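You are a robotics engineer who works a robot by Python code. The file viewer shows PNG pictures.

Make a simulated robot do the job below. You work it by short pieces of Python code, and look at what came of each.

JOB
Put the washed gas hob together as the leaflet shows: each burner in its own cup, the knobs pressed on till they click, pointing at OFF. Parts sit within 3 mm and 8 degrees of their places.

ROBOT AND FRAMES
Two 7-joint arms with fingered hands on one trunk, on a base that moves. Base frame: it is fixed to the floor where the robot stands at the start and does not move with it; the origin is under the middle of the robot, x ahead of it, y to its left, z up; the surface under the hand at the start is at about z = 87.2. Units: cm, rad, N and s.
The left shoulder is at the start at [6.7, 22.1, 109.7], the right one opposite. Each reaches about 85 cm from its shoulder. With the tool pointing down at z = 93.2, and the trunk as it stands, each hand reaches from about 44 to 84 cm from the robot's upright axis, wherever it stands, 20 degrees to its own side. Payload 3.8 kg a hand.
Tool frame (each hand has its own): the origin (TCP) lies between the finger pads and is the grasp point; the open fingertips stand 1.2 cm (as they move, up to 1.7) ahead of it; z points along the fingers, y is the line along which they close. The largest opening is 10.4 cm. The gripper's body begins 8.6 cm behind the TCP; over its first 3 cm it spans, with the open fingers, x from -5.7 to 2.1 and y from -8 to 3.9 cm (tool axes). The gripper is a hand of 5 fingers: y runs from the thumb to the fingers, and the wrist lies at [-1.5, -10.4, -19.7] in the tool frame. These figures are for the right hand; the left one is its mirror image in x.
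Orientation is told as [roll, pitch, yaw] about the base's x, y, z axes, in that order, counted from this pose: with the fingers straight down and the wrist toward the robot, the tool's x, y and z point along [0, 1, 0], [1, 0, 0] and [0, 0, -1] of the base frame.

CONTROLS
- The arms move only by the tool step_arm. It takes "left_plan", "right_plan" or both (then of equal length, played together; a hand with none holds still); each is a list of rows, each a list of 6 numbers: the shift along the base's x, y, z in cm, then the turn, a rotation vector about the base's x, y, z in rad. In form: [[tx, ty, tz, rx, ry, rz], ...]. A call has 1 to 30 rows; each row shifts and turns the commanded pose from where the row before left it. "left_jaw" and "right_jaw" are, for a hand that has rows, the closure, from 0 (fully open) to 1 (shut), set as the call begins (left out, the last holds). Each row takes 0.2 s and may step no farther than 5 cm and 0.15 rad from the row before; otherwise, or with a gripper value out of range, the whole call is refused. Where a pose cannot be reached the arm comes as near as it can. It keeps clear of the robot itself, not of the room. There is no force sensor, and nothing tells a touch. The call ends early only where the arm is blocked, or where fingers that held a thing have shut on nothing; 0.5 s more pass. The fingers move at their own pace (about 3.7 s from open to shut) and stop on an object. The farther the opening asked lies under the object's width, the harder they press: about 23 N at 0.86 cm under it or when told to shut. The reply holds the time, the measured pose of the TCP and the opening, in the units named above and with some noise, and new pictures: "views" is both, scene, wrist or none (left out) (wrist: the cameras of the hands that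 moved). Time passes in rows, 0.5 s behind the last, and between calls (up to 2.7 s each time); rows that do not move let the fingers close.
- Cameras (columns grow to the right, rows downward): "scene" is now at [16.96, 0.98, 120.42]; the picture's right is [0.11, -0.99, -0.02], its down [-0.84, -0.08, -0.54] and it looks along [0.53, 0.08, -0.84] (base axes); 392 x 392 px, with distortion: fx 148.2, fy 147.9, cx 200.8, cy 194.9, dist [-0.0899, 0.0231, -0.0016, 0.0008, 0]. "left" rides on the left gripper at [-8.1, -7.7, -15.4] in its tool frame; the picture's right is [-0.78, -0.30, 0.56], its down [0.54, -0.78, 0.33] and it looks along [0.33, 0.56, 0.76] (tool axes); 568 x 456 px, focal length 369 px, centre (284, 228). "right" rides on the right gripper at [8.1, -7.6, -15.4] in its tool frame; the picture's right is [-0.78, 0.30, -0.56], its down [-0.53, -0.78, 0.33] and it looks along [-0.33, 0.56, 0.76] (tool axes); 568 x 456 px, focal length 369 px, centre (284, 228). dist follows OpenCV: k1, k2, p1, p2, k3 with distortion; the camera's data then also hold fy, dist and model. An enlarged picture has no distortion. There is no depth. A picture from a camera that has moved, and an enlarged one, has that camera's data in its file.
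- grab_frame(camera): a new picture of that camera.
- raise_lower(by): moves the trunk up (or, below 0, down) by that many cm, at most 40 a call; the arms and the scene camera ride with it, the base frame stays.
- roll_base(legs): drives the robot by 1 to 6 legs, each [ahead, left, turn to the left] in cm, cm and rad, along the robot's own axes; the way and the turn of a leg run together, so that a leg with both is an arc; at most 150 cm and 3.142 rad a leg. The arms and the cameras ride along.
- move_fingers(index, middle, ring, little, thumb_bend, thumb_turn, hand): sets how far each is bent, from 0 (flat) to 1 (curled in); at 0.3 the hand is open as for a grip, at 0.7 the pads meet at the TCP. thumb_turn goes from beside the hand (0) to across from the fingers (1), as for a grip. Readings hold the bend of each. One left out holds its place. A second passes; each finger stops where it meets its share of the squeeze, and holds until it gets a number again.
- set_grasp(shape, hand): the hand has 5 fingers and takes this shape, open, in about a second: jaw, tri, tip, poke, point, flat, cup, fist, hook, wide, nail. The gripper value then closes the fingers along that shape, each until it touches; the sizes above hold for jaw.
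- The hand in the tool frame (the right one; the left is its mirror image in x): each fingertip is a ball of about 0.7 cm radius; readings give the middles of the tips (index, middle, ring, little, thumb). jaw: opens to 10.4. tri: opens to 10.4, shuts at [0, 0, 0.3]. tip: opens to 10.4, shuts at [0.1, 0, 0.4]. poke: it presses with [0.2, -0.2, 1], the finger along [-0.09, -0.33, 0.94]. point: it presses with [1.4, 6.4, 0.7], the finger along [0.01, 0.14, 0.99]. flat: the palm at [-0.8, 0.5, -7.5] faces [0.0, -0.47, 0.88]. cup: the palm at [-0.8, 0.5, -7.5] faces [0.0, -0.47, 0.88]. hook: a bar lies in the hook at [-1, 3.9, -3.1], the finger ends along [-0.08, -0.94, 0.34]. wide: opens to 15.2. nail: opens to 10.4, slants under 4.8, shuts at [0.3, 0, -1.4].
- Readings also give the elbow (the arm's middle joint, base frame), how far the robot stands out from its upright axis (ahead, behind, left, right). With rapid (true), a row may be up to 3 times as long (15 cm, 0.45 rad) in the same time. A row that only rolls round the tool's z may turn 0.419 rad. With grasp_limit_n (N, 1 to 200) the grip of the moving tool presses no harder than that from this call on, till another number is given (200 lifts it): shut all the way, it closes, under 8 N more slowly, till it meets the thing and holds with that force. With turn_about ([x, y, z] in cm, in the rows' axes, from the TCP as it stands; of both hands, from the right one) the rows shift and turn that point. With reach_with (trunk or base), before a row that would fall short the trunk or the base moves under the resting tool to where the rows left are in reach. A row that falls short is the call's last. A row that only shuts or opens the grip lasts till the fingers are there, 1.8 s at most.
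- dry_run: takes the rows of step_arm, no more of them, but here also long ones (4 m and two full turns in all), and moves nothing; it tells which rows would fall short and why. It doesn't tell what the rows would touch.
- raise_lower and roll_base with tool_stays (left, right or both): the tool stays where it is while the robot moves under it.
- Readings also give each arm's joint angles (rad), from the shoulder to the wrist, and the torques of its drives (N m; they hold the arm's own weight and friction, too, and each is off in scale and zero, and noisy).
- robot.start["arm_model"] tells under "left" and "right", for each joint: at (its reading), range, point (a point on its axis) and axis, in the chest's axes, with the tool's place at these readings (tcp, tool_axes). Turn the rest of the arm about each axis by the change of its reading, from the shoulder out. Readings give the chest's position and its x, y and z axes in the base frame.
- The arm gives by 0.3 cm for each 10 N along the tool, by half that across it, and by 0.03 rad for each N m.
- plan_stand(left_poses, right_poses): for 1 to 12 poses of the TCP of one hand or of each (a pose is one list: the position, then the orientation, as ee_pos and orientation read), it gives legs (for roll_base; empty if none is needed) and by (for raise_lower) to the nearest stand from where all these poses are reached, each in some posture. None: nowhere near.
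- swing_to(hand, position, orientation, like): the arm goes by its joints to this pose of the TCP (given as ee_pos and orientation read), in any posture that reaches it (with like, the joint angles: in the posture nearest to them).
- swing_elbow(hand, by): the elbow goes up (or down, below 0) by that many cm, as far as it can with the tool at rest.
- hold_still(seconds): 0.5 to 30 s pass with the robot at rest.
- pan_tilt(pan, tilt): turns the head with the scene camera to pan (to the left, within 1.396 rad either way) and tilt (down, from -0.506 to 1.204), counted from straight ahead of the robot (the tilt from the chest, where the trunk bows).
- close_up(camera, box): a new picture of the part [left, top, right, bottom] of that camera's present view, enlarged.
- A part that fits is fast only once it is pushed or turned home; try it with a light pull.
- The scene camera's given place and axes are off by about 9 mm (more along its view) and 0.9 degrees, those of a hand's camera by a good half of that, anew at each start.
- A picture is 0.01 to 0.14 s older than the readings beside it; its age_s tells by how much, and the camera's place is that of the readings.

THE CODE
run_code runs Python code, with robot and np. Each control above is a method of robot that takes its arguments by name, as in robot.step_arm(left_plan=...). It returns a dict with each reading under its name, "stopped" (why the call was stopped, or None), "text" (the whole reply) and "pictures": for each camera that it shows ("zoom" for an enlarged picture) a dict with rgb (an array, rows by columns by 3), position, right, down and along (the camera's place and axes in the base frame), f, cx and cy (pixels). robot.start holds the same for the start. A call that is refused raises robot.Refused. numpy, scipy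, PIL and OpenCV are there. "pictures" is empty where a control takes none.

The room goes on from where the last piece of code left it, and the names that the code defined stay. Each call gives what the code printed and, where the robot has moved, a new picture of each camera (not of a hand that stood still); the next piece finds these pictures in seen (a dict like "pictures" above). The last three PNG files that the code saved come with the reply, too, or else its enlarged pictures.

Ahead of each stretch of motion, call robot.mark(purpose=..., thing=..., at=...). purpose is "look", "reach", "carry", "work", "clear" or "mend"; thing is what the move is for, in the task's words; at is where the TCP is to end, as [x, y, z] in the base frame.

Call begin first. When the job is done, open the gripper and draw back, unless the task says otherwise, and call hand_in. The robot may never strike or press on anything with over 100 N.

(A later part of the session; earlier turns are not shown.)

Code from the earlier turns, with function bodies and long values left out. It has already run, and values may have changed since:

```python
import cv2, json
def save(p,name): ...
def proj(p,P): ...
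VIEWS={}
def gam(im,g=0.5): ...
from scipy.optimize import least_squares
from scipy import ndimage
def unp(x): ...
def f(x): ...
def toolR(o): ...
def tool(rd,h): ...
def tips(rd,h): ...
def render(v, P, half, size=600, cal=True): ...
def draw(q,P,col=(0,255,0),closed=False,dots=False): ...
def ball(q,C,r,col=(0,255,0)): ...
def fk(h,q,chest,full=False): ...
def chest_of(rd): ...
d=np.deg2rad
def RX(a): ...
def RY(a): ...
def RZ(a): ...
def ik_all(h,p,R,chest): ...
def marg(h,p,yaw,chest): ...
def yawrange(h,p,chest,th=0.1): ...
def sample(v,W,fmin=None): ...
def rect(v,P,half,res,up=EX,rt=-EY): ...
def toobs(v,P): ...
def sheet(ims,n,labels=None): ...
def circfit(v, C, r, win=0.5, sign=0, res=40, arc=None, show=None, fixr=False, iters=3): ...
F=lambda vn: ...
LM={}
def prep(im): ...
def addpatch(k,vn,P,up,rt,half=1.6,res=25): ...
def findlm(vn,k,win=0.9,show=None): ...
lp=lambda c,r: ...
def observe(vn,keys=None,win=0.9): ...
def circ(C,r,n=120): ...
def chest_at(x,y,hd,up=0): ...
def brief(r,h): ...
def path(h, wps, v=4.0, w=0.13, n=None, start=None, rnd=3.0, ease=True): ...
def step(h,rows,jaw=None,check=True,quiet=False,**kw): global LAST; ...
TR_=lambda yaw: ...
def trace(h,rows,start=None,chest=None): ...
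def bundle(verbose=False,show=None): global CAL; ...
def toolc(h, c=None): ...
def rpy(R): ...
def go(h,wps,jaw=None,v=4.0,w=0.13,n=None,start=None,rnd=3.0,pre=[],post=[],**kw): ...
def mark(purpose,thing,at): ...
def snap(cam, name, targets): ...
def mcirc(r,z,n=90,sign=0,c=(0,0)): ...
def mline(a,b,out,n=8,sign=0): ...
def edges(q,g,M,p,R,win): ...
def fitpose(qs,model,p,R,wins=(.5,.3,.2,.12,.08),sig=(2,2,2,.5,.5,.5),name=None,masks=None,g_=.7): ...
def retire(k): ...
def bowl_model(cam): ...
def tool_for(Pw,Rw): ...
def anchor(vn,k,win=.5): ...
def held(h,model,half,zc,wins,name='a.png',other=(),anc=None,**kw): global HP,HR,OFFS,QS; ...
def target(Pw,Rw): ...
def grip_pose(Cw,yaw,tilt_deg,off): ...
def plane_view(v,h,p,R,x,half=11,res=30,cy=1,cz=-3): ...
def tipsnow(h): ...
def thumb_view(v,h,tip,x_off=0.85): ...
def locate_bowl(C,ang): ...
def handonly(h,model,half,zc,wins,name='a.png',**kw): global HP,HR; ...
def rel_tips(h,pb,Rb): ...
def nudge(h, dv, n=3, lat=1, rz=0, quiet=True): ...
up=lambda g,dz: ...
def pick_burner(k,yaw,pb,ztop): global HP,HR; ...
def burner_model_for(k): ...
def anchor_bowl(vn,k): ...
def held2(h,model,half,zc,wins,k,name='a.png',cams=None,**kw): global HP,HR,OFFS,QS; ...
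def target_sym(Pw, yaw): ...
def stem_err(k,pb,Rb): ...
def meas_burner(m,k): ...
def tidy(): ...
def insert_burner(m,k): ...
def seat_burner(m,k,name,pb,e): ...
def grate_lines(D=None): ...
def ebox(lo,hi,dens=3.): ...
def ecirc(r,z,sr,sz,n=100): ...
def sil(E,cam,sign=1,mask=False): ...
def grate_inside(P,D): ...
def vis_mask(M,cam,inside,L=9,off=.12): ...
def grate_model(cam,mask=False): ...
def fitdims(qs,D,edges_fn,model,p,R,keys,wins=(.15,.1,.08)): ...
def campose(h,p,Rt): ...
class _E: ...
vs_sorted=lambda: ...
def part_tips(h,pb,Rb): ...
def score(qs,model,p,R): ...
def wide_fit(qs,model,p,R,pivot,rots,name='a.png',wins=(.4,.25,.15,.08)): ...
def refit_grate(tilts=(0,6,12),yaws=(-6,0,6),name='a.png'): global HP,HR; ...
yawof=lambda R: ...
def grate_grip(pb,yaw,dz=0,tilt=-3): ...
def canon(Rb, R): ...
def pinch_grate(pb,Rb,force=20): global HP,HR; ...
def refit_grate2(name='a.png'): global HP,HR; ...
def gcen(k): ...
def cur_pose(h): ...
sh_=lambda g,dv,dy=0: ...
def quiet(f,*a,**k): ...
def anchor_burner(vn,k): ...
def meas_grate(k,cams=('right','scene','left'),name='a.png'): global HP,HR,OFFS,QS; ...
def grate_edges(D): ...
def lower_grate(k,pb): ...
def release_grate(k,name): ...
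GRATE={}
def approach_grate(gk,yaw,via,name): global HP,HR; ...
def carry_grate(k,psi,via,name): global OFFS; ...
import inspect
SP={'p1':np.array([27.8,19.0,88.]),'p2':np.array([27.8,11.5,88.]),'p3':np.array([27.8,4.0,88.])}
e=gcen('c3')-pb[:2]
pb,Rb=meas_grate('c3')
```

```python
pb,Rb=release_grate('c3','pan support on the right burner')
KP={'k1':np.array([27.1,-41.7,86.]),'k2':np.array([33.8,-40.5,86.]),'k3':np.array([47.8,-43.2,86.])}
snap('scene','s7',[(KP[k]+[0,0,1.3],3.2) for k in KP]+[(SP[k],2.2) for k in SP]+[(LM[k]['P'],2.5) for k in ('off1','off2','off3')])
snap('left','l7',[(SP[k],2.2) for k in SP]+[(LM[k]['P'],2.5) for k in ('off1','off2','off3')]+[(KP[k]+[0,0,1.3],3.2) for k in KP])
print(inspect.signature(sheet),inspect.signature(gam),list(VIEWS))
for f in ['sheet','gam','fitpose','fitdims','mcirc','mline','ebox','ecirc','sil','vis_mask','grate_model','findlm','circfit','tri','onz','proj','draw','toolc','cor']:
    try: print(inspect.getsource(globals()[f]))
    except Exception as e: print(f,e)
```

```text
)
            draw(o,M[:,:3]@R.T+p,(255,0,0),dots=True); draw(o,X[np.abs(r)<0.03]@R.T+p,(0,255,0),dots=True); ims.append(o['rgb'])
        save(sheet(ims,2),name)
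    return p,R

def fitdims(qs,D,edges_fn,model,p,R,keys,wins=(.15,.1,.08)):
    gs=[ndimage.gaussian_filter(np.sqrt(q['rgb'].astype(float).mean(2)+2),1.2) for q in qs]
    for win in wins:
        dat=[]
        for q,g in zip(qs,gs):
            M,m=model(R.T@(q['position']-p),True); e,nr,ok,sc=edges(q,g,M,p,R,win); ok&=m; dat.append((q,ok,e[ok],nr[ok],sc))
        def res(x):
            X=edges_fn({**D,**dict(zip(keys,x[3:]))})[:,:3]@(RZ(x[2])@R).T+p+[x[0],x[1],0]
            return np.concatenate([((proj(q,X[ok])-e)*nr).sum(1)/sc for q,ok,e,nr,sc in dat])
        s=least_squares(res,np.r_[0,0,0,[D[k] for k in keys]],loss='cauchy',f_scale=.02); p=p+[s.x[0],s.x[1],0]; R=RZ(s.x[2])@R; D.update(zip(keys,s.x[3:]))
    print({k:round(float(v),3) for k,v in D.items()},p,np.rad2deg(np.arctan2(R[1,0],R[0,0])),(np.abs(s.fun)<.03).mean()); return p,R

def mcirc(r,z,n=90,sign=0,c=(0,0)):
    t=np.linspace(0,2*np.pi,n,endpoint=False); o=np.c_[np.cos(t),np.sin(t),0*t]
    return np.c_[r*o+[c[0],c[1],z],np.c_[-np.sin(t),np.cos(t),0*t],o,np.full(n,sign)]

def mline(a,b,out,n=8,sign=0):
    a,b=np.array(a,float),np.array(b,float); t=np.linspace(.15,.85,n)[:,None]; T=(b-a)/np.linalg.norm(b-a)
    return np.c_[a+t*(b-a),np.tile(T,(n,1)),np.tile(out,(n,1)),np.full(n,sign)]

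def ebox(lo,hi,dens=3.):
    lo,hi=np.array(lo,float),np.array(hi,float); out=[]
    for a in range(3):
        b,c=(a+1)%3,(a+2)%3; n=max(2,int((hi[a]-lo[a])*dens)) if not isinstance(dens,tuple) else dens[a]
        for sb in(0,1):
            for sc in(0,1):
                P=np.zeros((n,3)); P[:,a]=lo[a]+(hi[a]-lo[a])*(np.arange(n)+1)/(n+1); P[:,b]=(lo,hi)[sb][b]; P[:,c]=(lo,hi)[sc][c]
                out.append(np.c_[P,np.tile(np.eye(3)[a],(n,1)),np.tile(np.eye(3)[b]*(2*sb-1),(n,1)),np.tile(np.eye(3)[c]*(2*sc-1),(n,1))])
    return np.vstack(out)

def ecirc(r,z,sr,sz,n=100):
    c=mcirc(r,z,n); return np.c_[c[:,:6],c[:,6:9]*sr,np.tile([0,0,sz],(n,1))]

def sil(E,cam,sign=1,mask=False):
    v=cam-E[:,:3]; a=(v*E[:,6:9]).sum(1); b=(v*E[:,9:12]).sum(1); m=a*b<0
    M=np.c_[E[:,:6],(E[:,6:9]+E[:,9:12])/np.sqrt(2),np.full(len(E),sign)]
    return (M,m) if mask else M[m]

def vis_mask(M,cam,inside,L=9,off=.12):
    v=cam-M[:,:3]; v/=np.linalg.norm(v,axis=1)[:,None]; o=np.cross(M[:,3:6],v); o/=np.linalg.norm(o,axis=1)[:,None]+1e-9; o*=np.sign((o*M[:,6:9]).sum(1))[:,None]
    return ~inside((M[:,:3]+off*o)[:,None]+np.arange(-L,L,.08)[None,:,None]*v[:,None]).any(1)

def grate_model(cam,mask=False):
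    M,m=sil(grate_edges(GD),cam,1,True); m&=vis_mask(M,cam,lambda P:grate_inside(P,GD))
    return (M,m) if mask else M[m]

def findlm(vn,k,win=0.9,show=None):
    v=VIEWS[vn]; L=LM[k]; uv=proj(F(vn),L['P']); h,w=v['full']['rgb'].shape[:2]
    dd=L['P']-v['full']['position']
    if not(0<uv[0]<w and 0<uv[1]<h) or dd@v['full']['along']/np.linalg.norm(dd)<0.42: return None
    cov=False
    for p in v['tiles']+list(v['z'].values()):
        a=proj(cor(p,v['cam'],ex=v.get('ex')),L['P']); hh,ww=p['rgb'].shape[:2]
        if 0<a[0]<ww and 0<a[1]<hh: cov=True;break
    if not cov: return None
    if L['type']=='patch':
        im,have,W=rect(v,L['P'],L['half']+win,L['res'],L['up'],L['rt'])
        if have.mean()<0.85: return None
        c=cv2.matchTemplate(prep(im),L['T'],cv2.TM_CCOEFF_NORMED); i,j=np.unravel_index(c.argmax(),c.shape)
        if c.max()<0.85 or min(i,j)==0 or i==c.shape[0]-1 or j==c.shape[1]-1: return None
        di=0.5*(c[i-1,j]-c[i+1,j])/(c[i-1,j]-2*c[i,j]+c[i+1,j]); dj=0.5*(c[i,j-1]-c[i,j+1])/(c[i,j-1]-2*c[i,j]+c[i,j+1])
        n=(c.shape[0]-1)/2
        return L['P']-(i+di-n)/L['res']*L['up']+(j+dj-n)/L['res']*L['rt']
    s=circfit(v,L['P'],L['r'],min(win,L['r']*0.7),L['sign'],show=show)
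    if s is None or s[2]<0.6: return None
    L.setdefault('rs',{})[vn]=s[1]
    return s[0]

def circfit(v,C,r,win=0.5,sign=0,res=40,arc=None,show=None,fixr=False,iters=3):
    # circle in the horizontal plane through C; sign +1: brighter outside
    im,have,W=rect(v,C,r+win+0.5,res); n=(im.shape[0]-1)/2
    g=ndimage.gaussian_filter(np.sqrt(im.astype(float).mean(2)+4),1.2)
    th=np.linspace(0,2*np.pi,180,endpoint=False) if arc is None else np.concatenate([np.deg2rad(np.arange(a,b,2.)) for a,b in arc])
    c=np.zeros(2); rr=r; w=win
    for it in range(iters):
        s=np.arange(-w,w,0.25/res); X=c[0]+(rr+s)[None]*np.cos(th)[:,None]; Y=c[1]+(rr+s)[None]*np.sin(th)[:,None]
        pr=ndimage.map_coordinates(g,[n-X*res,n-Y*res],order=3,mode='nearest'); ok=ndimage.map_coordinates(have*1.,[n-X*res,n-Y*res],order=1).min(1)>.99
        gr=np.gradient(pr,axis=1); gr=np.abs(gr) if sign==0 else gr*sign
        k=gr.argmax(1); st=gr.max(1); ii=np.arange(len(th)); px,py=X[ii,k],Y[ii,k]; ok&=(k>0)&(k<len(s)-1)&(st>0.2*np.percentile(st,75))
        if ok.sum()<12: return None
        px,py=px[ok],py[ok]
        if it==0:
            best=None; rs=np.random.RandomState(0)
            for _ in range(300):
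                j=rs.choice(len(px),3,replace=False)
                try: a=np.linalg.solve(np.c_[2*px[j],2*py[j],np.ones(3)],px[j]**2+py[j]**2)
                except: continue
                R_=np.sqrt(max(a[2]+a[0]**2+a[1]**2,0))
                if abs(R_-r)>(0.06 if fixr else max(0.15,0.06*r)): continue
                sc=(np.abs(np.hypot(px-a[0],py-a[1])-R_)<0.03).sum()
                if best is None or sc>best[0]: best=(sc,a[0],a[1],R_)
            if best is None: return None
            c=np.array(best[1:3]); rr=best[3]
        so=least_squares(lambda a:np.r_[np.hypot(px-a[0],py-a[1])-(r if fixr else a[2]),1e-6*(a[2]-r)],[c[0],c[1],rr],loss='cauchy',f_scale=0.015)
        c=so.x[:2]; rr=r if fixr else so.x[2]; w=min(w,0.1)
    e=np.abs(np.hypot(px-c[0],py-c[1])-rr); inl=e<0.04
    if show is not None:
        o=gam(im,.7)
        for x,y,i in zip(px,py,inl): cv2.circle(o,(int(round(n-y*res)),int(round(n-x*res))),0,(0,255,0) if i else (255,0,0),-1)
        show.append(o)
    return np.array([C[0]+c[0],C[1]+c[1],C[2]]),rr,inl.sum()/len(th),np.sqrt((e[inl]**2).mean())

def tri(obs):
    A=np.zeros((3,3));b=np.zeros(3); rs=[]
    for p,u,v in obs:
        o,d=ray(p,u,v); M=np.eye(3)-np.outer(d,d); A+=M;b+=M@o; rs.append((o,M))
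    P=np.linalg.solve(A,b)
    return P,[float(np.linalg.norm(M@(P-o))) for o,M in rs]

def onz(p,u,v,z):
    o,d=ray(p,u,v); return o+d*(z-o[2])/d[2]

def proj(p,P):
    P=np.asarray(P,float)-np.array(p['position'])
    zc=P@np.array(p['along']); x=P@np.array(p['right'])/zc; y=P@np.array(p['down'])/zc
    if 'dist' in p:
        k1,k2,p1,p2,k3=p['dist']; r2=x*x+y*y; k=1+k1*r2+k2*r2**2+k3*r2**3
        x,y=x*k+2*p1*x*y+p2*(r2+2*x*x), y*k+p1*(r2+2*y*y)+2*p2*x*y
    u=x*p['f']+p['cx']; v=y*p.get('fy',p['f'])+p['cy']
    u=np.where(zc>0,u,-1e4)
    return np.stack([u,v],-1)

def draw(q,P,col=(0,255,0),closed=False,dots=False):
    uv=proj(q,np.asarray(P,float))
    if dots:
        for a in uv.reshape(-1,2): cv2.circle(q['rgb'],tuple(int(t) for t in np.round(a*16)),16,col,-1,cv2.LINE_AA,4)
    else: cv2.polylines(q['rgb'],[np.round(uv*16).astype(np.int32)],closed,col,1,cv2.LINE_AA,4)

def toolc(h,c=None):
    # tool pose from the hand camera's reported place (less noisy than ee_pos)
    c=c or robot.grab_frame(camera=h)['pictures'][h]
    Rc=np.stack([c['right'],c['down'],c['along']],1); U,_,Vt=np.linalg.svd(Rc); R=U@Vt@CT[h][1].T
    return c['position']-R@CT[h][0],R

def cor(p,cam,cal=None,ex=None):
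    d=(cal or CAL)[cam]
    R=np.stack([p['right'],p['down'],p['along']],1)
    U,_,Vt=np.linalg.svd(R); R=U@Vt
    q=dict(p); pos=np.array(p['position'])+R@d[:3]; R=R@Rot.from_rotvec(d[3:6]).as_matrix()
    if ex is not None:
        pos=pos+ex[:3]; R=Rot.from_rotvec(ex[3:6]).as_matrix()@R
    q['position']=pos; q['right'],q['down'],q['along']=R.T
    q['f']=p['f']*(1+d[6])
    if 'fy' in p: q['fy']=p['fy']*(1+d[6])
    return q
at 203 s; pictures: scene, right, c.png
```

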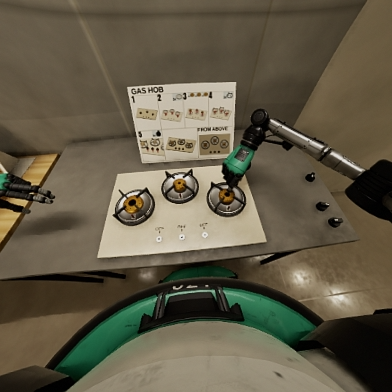

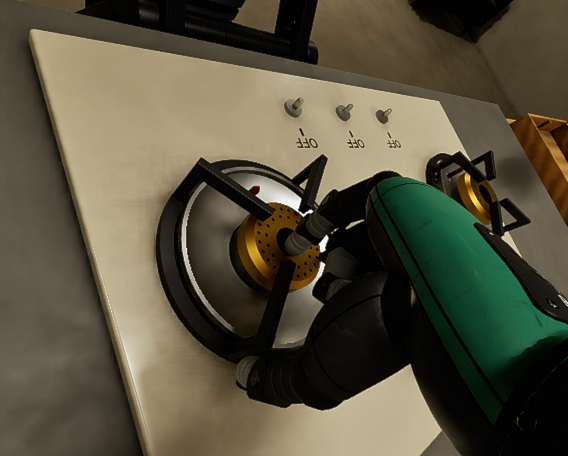

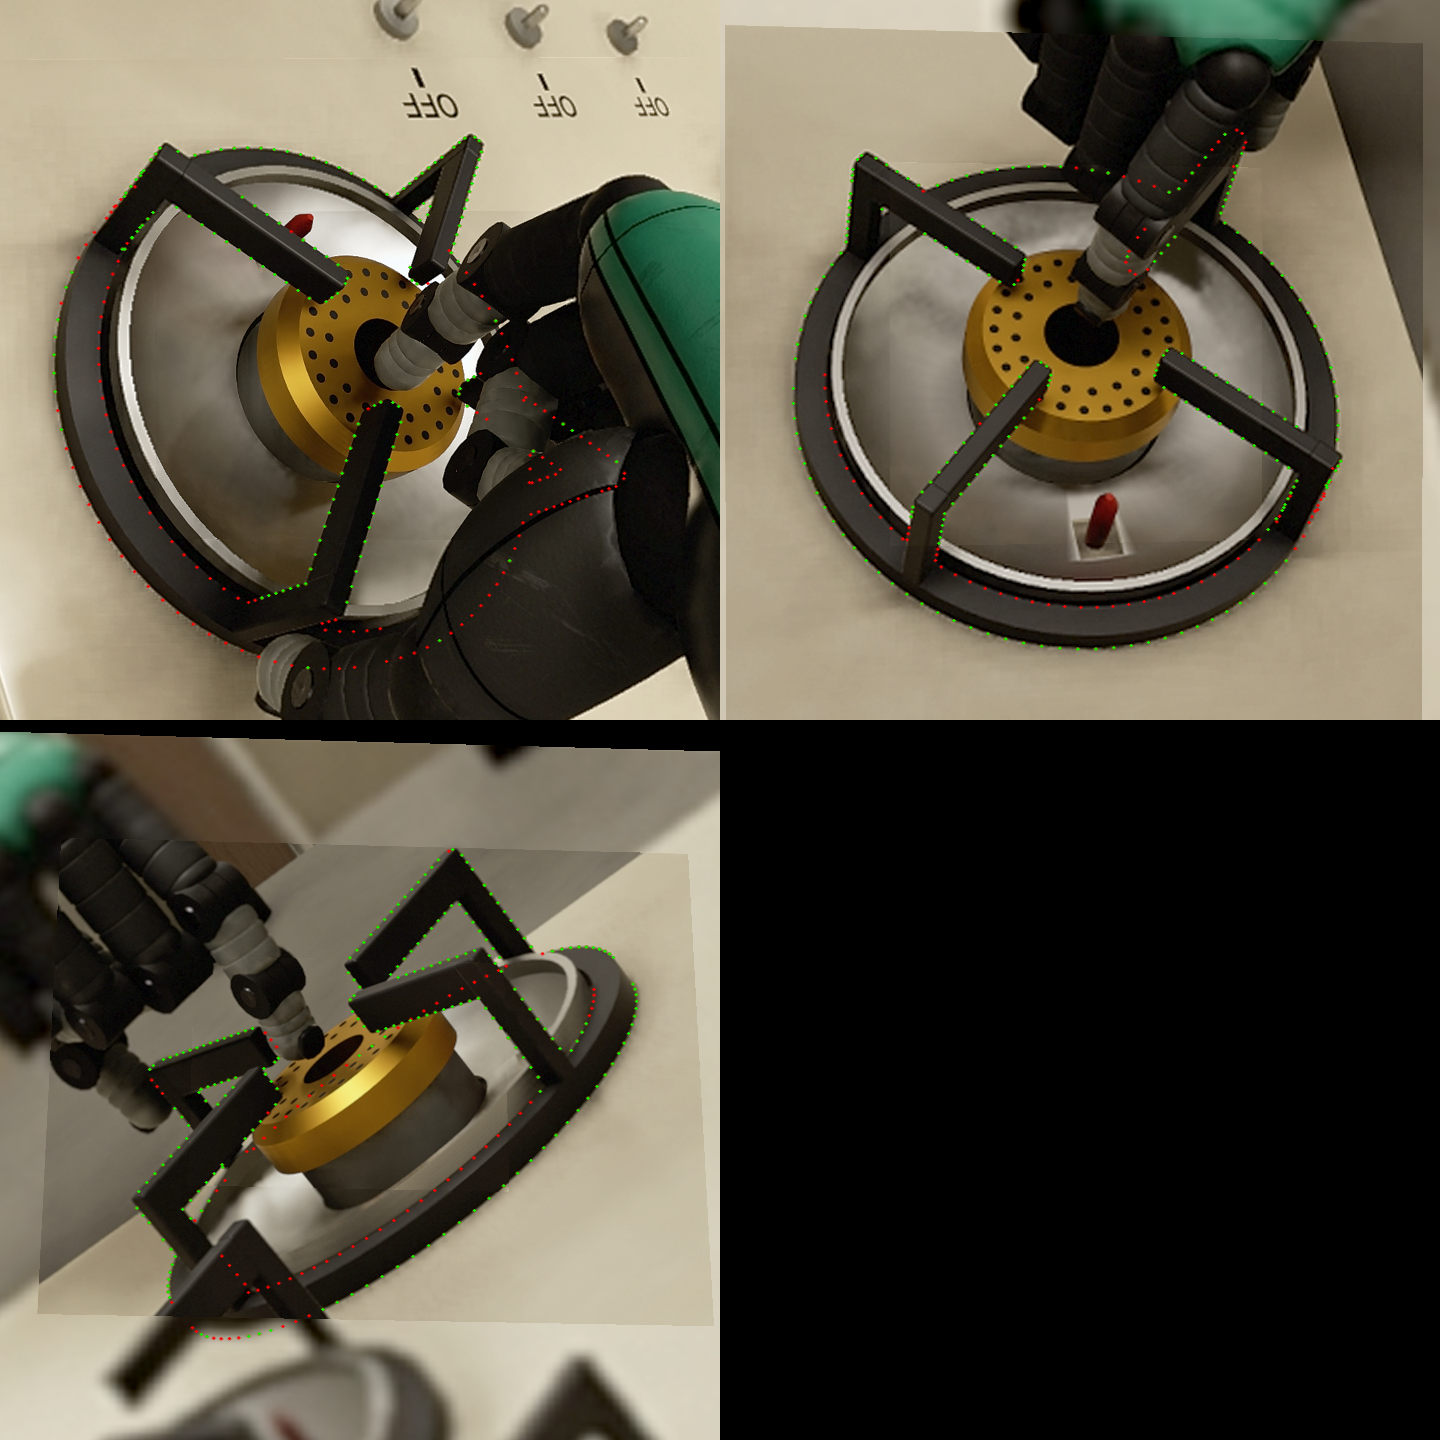

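```python
print(GRATE['c3'][0]-LM['c3']['P'], yawof(GRATE['c3'][1]))
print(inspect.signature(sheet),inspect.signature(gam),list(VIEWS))
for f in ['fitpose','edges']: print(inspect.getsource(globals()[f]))
ims=[]
for vn in ['s0','s1','r3','s7']:
    for k in KP:
        q=render(VIEWS[vn],KP[k]+[0,0,1.3],3.2,400); ims.append(gam(q['rgb'],.5))
save(sheet(ims,3),'a.png')
ims=[]
for vn in ['s7','l7','r7']:
    for k in SP:
        q=render(VIEWS[vn],SP[k],2.0,480); ims.append(q['rgb'])
save(sheet(ims,3),'b.png')
```

```text
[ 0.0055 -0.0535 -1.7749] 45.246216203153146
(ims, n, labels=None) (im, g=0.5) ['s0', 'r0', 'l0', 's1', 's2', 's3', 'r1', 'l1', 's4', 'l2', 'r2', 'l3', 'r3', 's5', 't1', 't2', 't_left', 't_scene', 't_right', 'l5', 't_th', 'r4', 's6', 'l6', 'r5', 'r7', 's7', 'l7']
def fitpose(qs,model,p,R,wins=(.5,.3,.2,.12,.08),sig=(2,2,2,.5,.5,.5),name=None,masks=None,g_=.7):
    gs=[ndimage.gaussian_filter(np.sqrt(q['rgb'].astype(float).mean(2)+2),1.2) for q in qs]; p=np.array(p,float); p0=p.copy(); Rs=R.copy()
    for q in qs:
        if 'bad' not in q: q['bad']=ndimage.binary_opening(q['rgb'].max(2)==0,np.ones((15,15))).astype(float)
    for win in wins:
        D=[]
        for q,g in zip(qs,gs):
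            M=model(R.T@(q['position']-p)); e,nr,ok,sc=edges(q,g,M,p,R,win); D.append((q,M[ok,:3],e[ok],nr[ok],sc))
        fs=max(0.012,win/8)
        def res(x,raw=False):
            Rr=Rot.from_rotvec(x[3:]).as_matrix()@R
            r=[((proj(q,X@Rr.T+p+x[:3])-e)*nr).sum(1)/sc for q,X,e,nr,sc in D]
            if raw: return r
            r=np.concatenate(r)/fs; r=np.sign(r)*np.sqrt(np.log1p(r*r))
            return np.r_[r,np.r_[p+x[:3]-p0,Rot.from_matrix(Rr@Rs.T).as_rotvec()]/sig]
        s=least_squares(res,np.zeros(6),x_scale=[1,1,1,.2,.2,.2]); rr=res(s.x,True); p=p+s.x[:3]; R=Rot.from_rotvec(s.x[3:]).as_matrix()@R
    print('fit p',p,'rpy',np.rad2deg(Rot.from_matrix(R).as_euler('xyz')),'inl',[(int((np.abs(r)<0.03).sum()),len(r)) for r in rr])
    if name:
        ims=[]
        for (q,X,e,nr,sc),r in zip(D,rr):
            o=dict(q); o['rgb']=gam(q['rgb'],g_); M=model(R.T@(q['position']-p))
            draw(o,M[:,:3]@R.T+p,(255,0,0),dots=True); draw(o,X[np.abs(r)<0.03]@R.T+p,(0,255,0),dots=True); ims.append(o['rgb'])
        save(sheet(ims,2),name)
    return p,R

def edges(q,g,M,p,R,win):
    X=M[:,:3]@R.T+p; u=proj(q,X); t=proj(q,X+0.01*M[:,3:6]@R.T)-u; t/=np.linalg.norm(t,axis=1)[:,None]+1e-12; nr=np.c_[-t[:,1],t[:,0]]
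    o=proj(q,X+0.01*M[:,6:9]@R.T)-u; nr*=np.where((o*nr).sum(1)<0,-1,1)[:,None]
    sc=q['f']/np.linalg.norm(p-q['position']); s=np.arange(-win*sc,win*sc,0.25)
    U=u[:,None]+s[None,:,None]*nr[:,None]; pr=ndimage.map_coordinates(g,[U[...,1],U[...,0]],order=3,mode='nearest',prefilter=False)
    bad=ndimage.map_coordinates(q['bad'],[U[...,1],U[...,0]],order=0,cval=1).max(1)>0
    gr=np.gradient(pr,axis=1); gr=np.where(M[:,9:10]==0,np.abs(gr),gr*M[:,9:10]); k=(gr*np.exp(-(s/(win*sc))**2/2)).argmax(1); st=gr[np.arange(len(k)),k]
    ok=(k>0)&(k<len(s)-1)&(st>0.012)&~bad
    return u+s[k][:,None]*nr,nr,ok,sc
at 203 s; pictures: a.png, b.png
```

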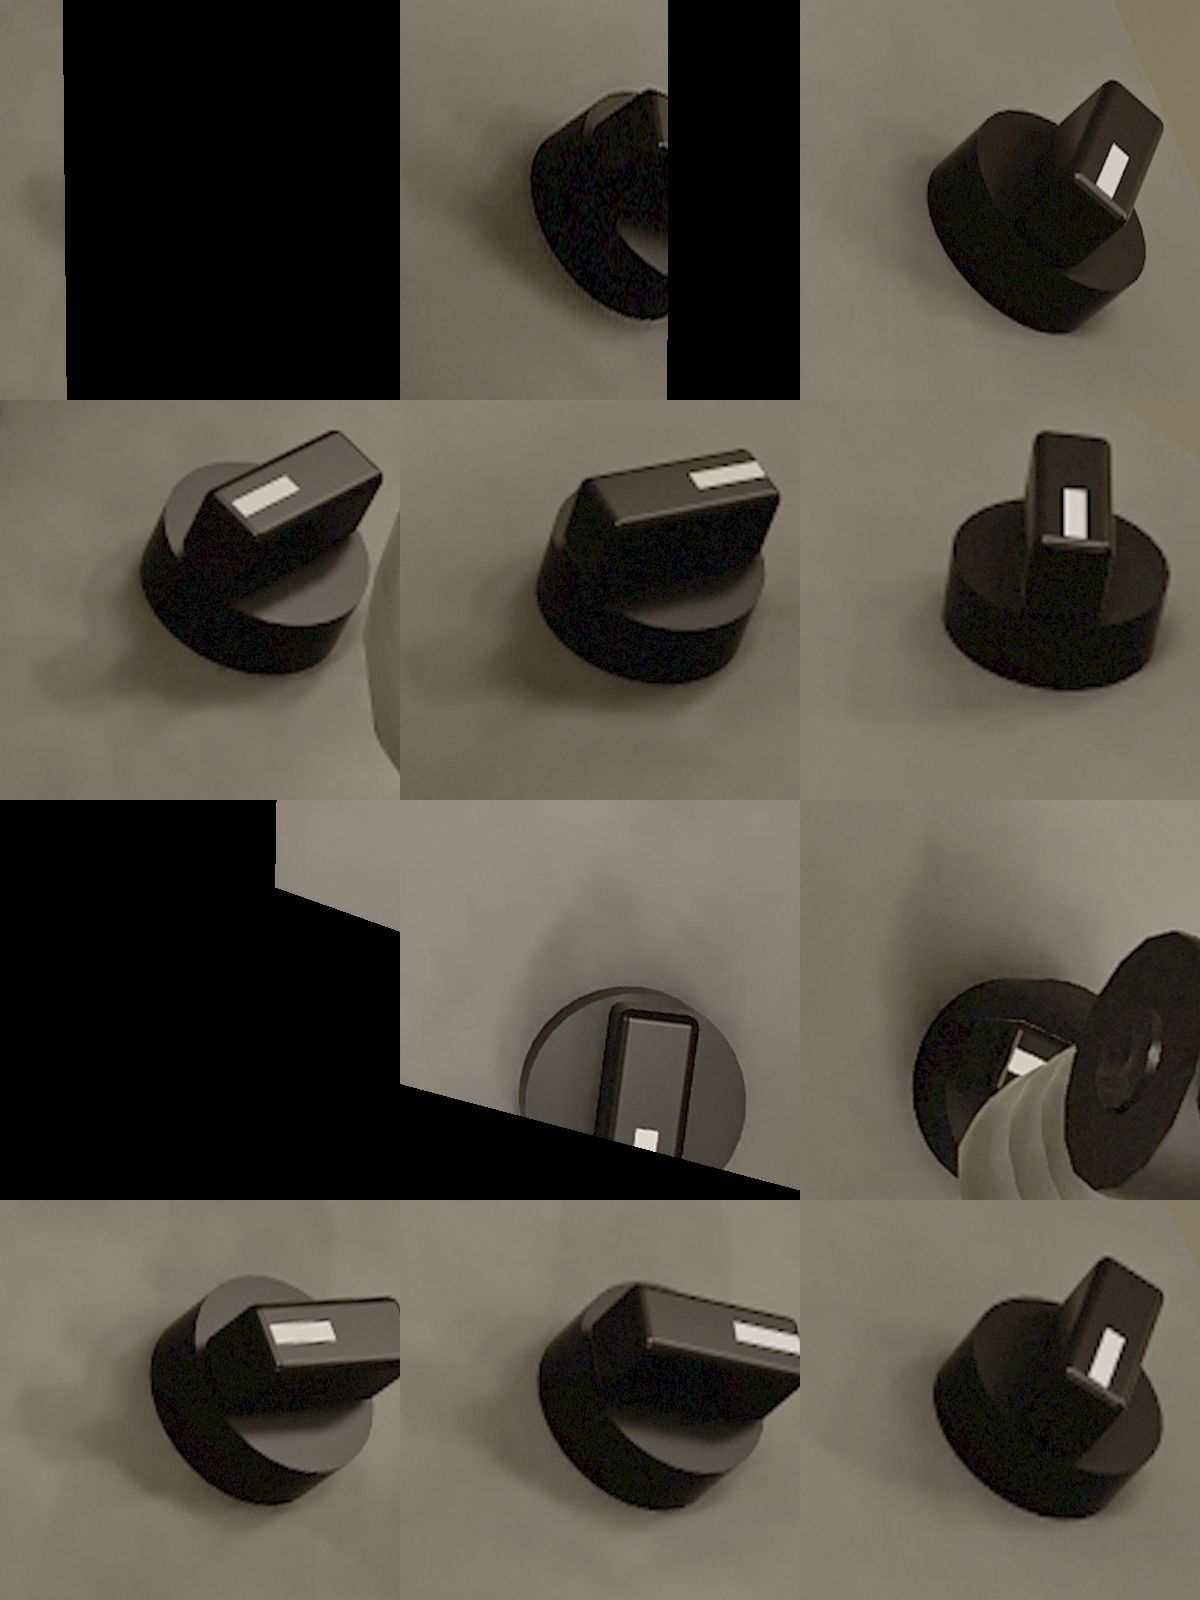

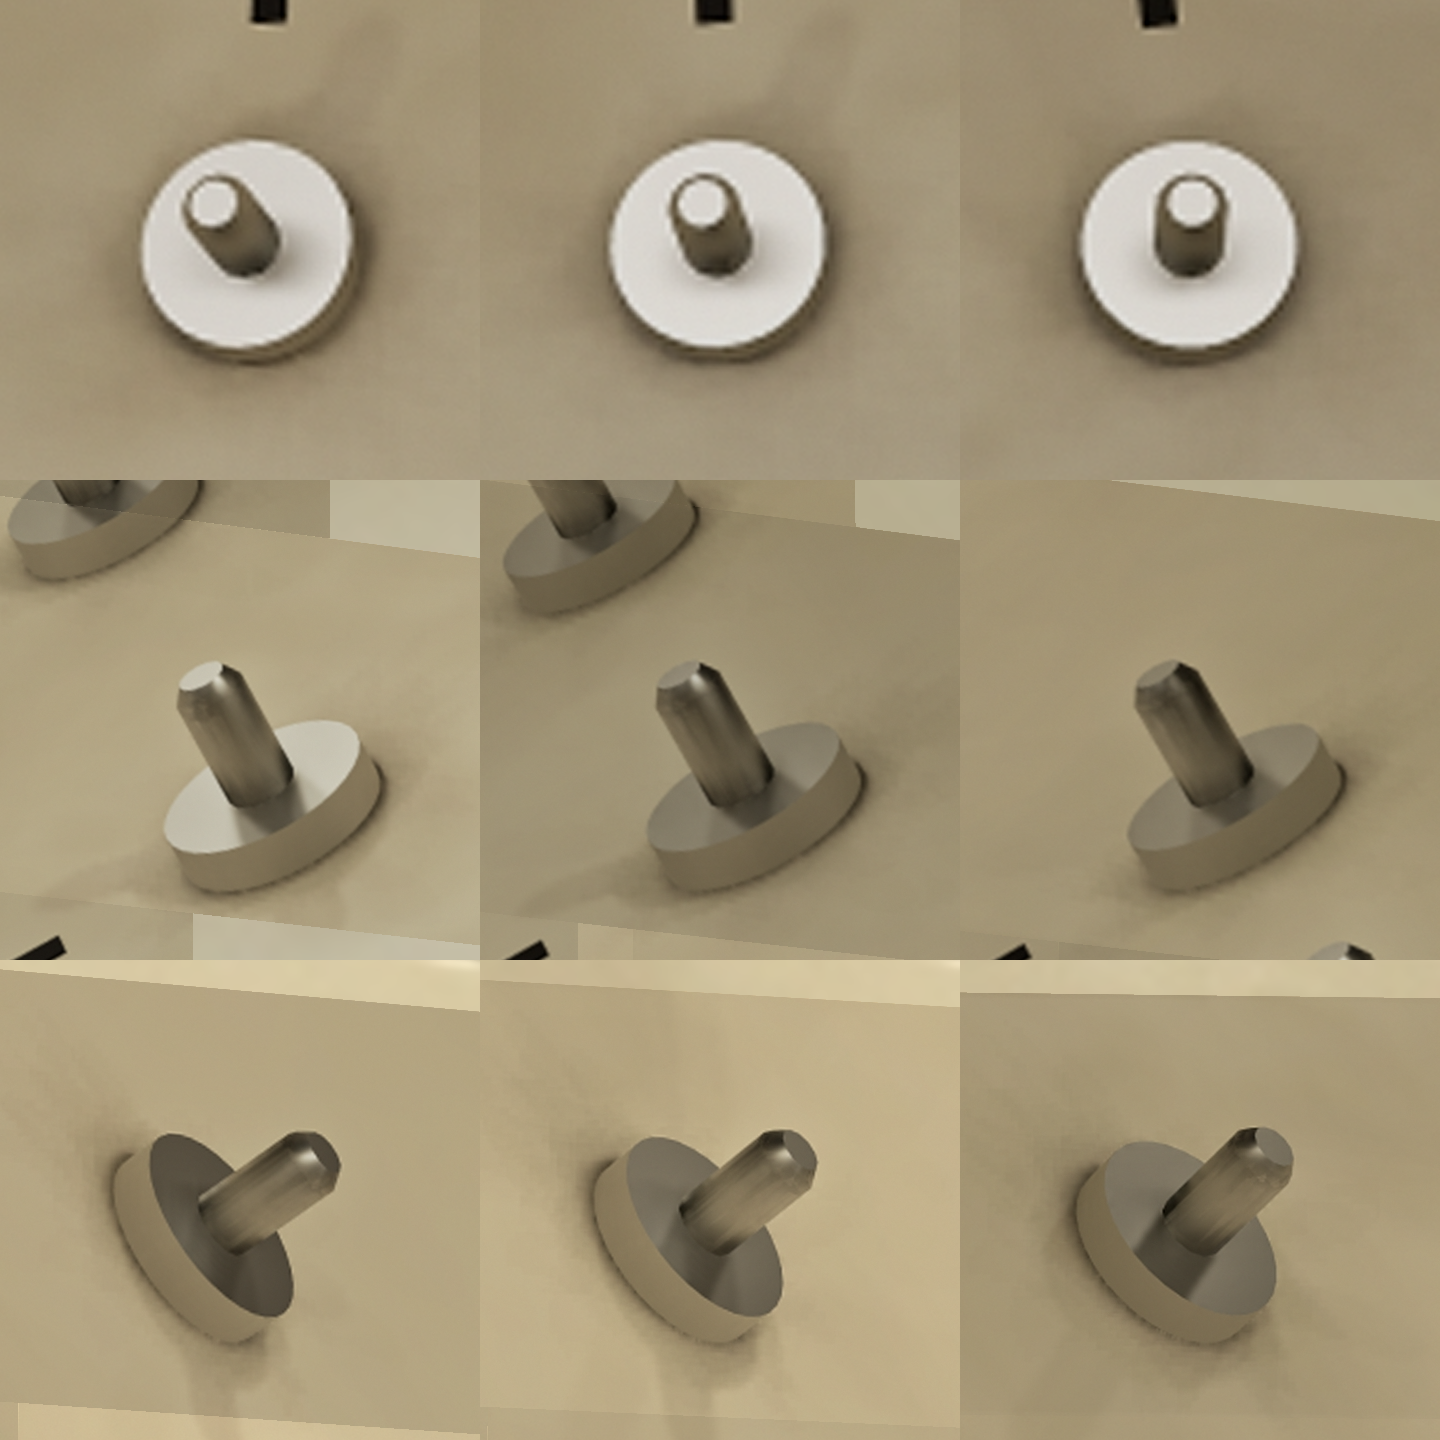

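```python
KD=dict(r=1.8,h=1.3,lx=1.55,ly=.62,H=3.2,m0=.3,m1=1.35,mw=.18)
def knob_edges(D):
    return np.vstack([ecirc(D['r'],0,1,-1,60),ecirc(D['r'],D['h'],1,1,60),ebox([-D['lx'],-D['ly'],D['h']],[D['lx'],D['ly'],D['H']],(10,5,6))])
def knob_inside(P,D):
    x,y,z=P[...,0],P[...,1],P[...,2]
    return ((np.hypot(x,y)<D['r'])&(z>0)&(z<D['h']))|((np.abs(x)<D['lx'])&(np.abs(y)<D['ly'])&(z>0)&(z<D['H']))
def cyl_sides(cam,r,z0,z1,n=5,sign=1):
    a=np.arctan2(cam[1],cam[0]); b=np.arccos(min(1,r/max(1e-6,np.hypot(cam[0],cam[1])))); out=[]
    for s in (1,-1):
        o=np.array([np.cos(a+s*b),np.sin(a+s*b),0]); out.append(mline(r*o+[0,0,z0],r*o+[0,0,z1],o,n,sign))
    return np.vstack(out)
def knob_all(cam,D):
    M,m=sil(knob_edges(D),cam,1,True)
    S=cyl_sides(cam,D['r'],0,D['h']); z=D['H']+.04
    W=np.vstack([mline([D['m0'],D['mw'],z],[D['m1'],D['mw'],z],[0,1,0],8,-1),mline([D['m0'],-D['mw'],z],[D['m1'],-D['mw'],z],[0,-1,0],8,-1),
                 mline([D['m0'],-D['mw'],z],[D['m0'],D['mw'],z],[-1,0,0],4,-1),mline([D['m1'],-D['mw'],z],[D['m1'],D['mw'],z],[1,0,0],4,-1)])
    return M,m,S,W
def knob_model(cam,mask=False):
    M,m,S,W=knob_all(cam,KD); m&=vis_mask(M,cam,lambda P:knob_inside(P,KD),L=5,off=.08)
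    M=np.vstack([M,S,W]); m=np.r_[m,np.full(len(S),np.hypot(*cam[:2])>4),np.ones(len(W),bool)]
    return (M,m) if mask else M[m]
for vn in ('s7','l7','r7'): anchor(vn,['off2'])
KN={}; 
def kq(vn,P): return render(VIEWS[vn],P+[0,0,1.6],3.6,600)
init={'k1':([27.0,-42.3,86],88),'k2':([33.7,-41.1,86],-110),'k3':([47.8,-43.8,86],135)}
for k,nm in zip(KP,'abc'):
    P=np.array(init[k][0],float); qs=[kq(vn,P) for vn in (['s1','s7']+{'k1':[],'k2':['r3'],'k3':['s0']}[k])]
    KN[k]=fitpose(qs,knob_model,P,RZ(d(init[k][1])),wins=(.6,.5,.4,.3,.2,.15),sig=(2,2,2,.001,.001,1),name=nm+'.png')+(qs,)
```

```text
anchor s7 off2 [-0.0045 -0.0035 -0.002 ] 
  anchor l7 off2 [-0.0102 -0.051   0.1203] 
  anchor r7 off2 [ 0.0782 -0.0535 -0.137 ] 
fit p [ 27.8474 -46.2222  83.4855] rpy [ 0.0132  0.0184 80.7538] inl [(56, 87), (20, 94)]
fit p [ 34.0459 -42.3517  85.467 ] rpy [   0.0102   -0.0097 -109.2561] inl [(42, 92), (46, 87), (37, 43)]
fit p [ 48.1891 -44.9608  85.8633] rpy [  0.0332  -0.0214 130.6483] inl [(65, 94), (70, 90), (61, 82)]
at 203 s; pictures: a.png, b.png, c.png
```

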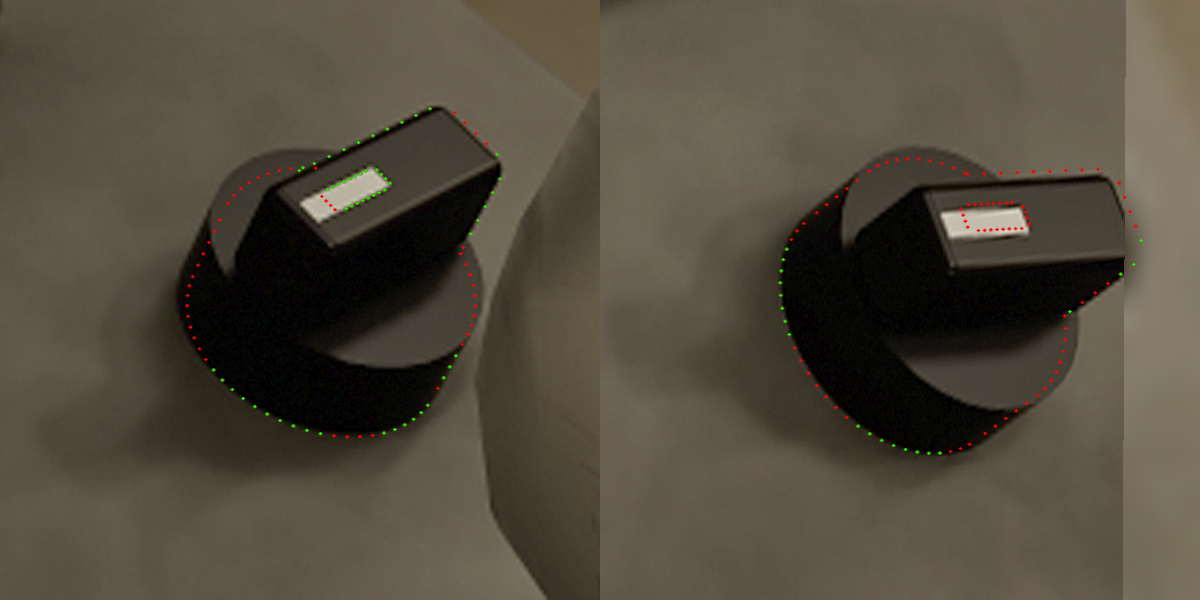

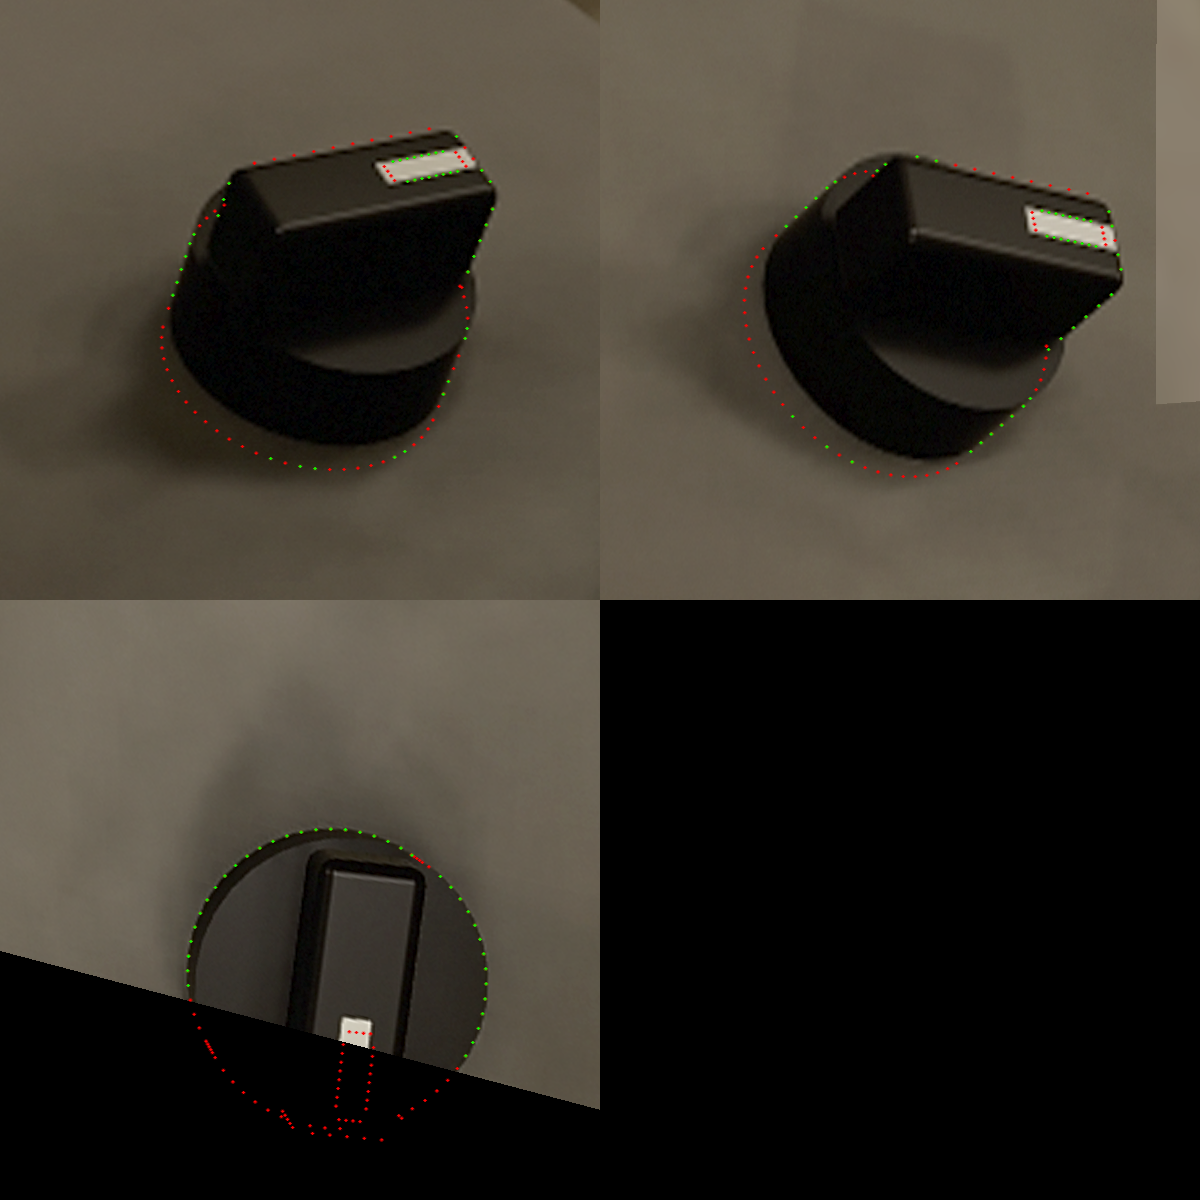

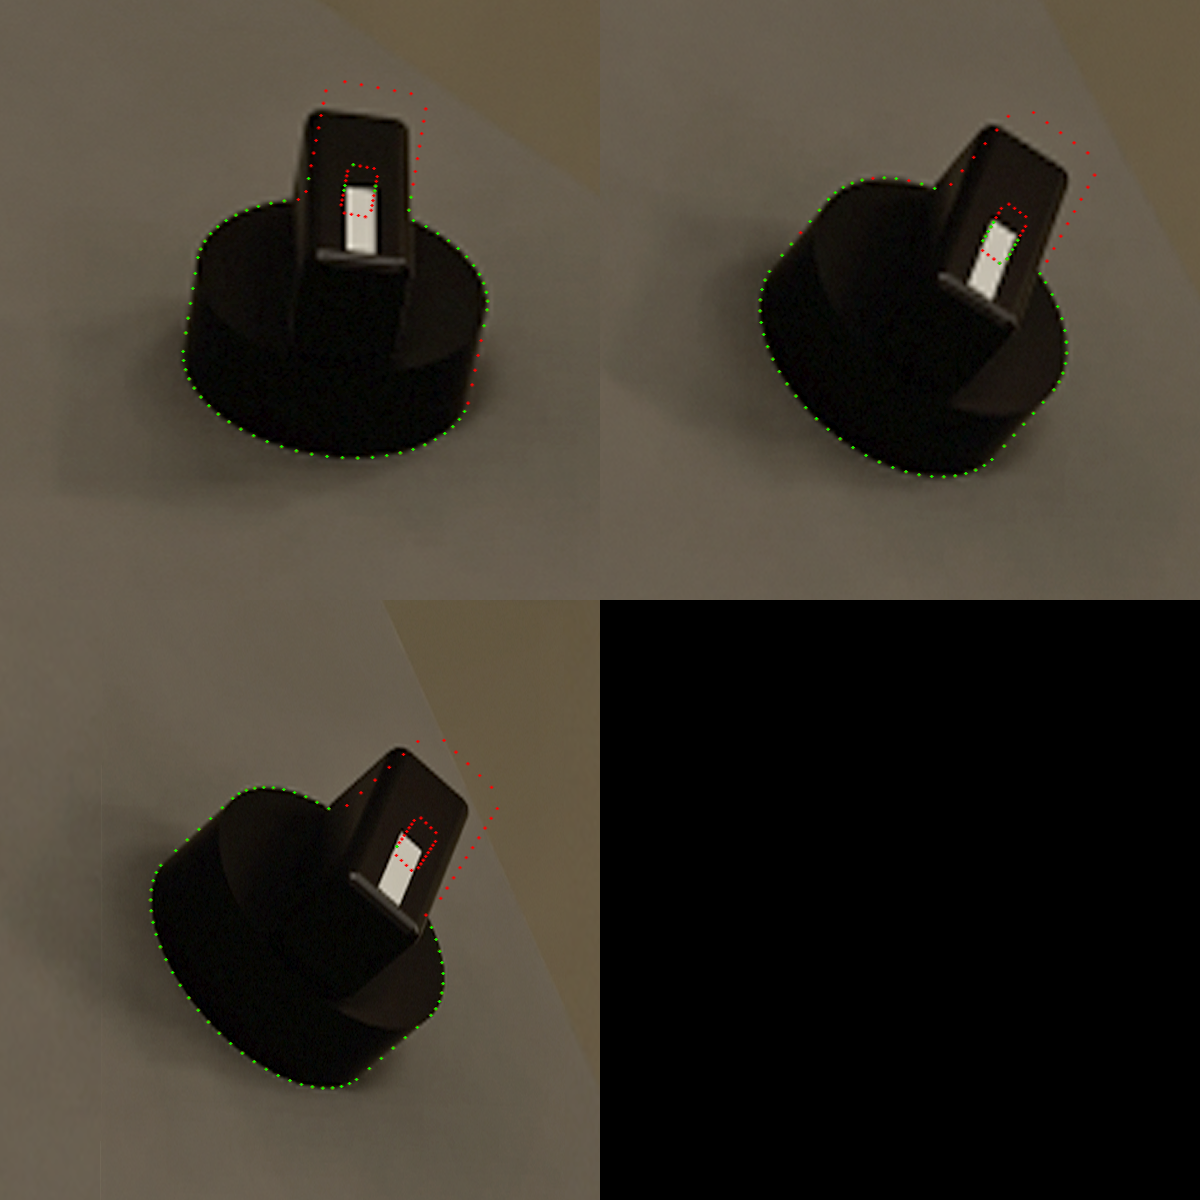

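```python
def gs_(q):
    if 'g' not in q: q['g']=ndimage.gaussian_filter(np.sqrt(q['rgb'].astype(float).mean(2)+2),1.2)
    if 'bad' not in q: q['bad']=ndimage.binary_opening(q['rgb'].max(2)==0,np.ones((45,45))).astype(float)
    return q['g']
def jointfit(objs,D,keys,allpts,model,wins,fixz=True,so=.05,yaw=True):
    # objs: list of [p,R,qs]; every picture may be shifted a little
    offs=[[np.zeros(2) for q in o[2]] for o in objs]
    for win in wins:
        dat=[]
        for i,(p,R,qs) in enumerate(objs):
            for j,q in enumerate(qs):
                pp=p+offs[i][j][0]*q['right']+offs[i][j][1]*q['down']; cam=R.T@(q['position']-pp); M,m=model(cam,True); g=gs_(q); e,nr,ok,sc=edges(q,g,M,pp,R,win); ok&=m; dat.append((i,j,q,cam,ok,e[ok],nr[ok],sc))
        nk=len(keys); no=len(objs); fs=max(.012,win/8)
        def res(x):
            DD={**D,**dict(zip(keys,x[:nk]))}; out=[]
            for n,(i,j,q,cam,ok,e,nr,sc) in enumerate(dat):
                a=x[nk+4*i:nk+4*i+4]; o=x[nk+4*no+2*n:][:2]
                X=allpts(cam,DD)[ok,:3]@(RZ(a[3]*yaw)@objs[i][1]).T+objs[i][0]+a[:3]*[1,1,not fixz]+o[0]*q['right']+o[1]*q['down']
                r=((proj(q,X)-e)*nr).sum(1)/sc/fs; out+= [np.sign(r)*np.sqrt(np.log1p(r*r)),o/so]
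            return np.r_[np.concatenate(out),x[nk:nk+4*no]*.01]
        s=least_squares(res,np.r_[[D[k] for k in keys],np.zeros(4*no),np.concatenate([offs[t[0]][t[1]] for t in dat])],max_nfev=25); x=s.x
        D.update(zip(keys,x[:nk]))
        for i in range(no): a=x[nk+4*i:nk+4*i+4]; objs[i][0]=objs[i][0]+a[:3]*[1,1,not fixz]; objs[i][1]=RZ(a[3]*yaw)@objs[i][1]
        for n,t in enumerate(dat): offs[t[0]][t[1]]=x[nk+4*no+2*n:][:2]
    print({k:round(float(v),3) for k,v in D.items()}); ims=[]
    for i,(p,R,qs) in enumerate(objs):
        print(p,yawof(R),np.round(offs[i],3).tolist())
        for j,q in enumerate(qs):
            pp=p+offs[i][j][0]*q['right']+offs[i][j][1]*q['down']; o=dict(q); o['rgb']=gam(q['rgb'],.6); draw(o,model(R.T@(q['position']-pp))[:,:3]@R.T+pp,(0,255,0),dots=True); ims.append(cv2.resize(o['rgb'],(480,480),interpolation=cv2.INTER_AREA))
    return ims
KD.update(H=2.85,m0=.2,m1=1.45,lx=1.5,ly=.6)
init={'k1':([27.2,-42.7,86],86),'k2':([33.9,-41.9,86],-109),'k3':([48.1,-44.8,86],137)}
objs=[]
for k in KP:
    P=np.array(init[k][0],float); objs.append([P,RZ(d(init[k][1])),[kq(vn,P) for vn in (['s1','s7']+{'k1':['s6'],'k2':['r3'],'k3':['s0']}[k])]])
def knob_pts(cam,D): M,m,S,W=knob_all(cam,D); return np.vstack([M,S,W])
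jointfit(objs,KD,[],knob_pts,knob_model,(.6,.4,.3),so=.2)
ims=jointfit(objs,KD,list(KD),knob_pts,knob_model,(.2,.15,.1),so=.1); save(sheet(ims,3),'a.png')
for k,o in zip(KP,objs): KN[k]=(o[0],o[1])
SD=dict(R=.9,h=.35,r=.3,h1=1.35,rt=.2,H=1.55)
def spin_all(cam,D):
    a=mcirc(D['R'],D['h'],48); b=mcirc(D['R'],0,48); c=mcirc(D['rt'],D['H'],20); e=mcirc(D['r'],D['h'],20); s=cyl_sides(cam,D['r'],D['h'],D['h1'],10,0); w=cyl_sides(cam,D['R'],0,D['h'],3,0)
    return a,b,c,e,s,w
def spin_pts(cam,D): return np.vstack(spin_all(cam,D))
def spin_model(cam,mask=False):
    a,b,c,e,s,w=spin_all(cam,SD); fr=lambda M:((cam-M[:,:3])*M[:,6:9]).sum(1)>0
    v=cam-a[:,:3]; v/=np.linalg.norm(v,axis=1)[:,None]; Q=a[:,None,:3]+np.arange(0,4,.05)[None,:,None]*v[:,None]; hid=((np.hypot(Q[...,0],Q[...,1])<.38)&(Q[...,2]<SD['H']+.1)).any(1)
    M=np.vstack([a,b,c,e,s,w]); steep=cam[2]/np.linalg.norm(cam)>.8
    m=np.r_[~hid,fr(b)&(not steep),np.ones(len(c),bool),fr(e),np.ones(len(s),bool),np.full(len(w),not steep)]
    return (M,m) if mask else M[m]
objs=[]
for k,o in zip(SP,('off1','off2','off3')):
    qs=[]
    for vn in ('s7','l7','r7'): anchor(vn,[o]); qs.append(render(VIEWS[vn],np.r_[SP[k][:2],88],1.8,480))
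    objs.append([np.r_[LM[o]['P'][:2]-[3.4,0],87.19],np.eye(3),qs])
jointfit(objs,SD,[],spin_pts,spin_model,(.25,.15),so=.05,yaw=False)
ims=jointfit(objs,SD,['R','h','r','rt','H'],spin_pts,spin_model,(.12,.08,.06),so=.03,yaw=False); save(sheet(ims,3),'b.png')
```

```text
{'r': 1.8, 'h': 1.3, 'lx': 1.5, 'ly': 0.6, 'H': 2.85, 'm0': 0.2, 'm1': 1.45, 'mw': 0.18}
[ 27.3063 -44.256   86.    ] 80.87076972751065 [[-0.173, 0.32], [-0.286, 0.229], [-0.287, 0.222]]
[ 34.1204 -42.5349  86.    ] -112.51618176477972 [[-0.093, 0.202], [-0.158, 0.154], [-0.176, -0.206]]
[ 48.4526 -45.3147  86.    ] 137.10932888359582 [[-0.112, 0.358], [-0.244, 0.312], [-0.247, 0.252]]
{'r': 1.79, 'h': 1.307, 'lx': 1.609, 'ly': 0.545, 'H': 2.805, 'm0': -0.063, 'm1': 1.481, 'mw': 0.191}
[ 27.2766 -44.0883  86.    ] 78.15701783362694 [[-0.004, -0.032], [0.071, -0.048], [0.091, -0.056]]
[ 34.0213 -42.4369  86.    ] -110.34192588737345 [[-0.105, 0.1], [-0.129, 0.051], [-0.071, 0.091]]
[ 48.4122 -45.2189  86.    ] 136.4683272878096 [[-0.012, -0.06], [0.061, -0.009], [-0.075, 0.049]]
  anchor s7 off1 [-0.0035 -0.0049 -0.0025] 
  anchor l7 off1 [-0.0087 -0.0572  0.1166] 
  anchor r7 off1 [ 0.0738 -0.0493 -0.1456] 
  anchor s7 off2 [-0.0045 -0.0035 -0.002 ] 
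  anchor l7 off2 [-0.0102 -0.051   0.1203] 
  anchor r7 off2 [ 0.0782 -0.0535 -0.137 ] 
  anchor s7 off3 [-0.0049 -0.0033 -0.0016] 
  anchor l7 off3 [-0.0132 -0.0448  0.1198] 
  anchor r7 off3 [ 0.08   -0.0668 -0.1347] 
{'R': 0.9, 'h': 0.35, 'r': 0.3, 'h1': 1.35, 'rt': 0.2, 'H': 1.55}
[27.9035 19.0605 87.19  ] 0.0 [[-0.0, 0.001], [0.003, 0.002], [0.004, 0.007]]
[27.907  11.5702 87.19  ] 0.0 [[0.002, -0.004], [-0.001, -0.008], [0.002, 0.007]]
[27.9088  4.0713 87.19  ] 0.0 [[0.002, -0.003], [0.001, -0.009], [-0.002, 0.012]]
{'R': 0.904, 'h': 0.398, 'r': 0.297, 'h1': 1.35, 'rt': 0.2, 'H': 1.546}
[27.9014 19.0713 87.19  ] 0.0 [[0.019, 0.009], [0.015, 0.028], [-0.033, 0.031]]
[27.9031 11.5817 87.19  ] 0.0 [[0.019, 0.005], [0.012, 0.022], [-0.029, 0.032]]
[27.9024  4.0895 87.19  ] 0.0 [[0.019, 0.002], [0.011, 0.023], [-0.03, 0.033]]
at 203 s; pictures: a.png, b.png
```

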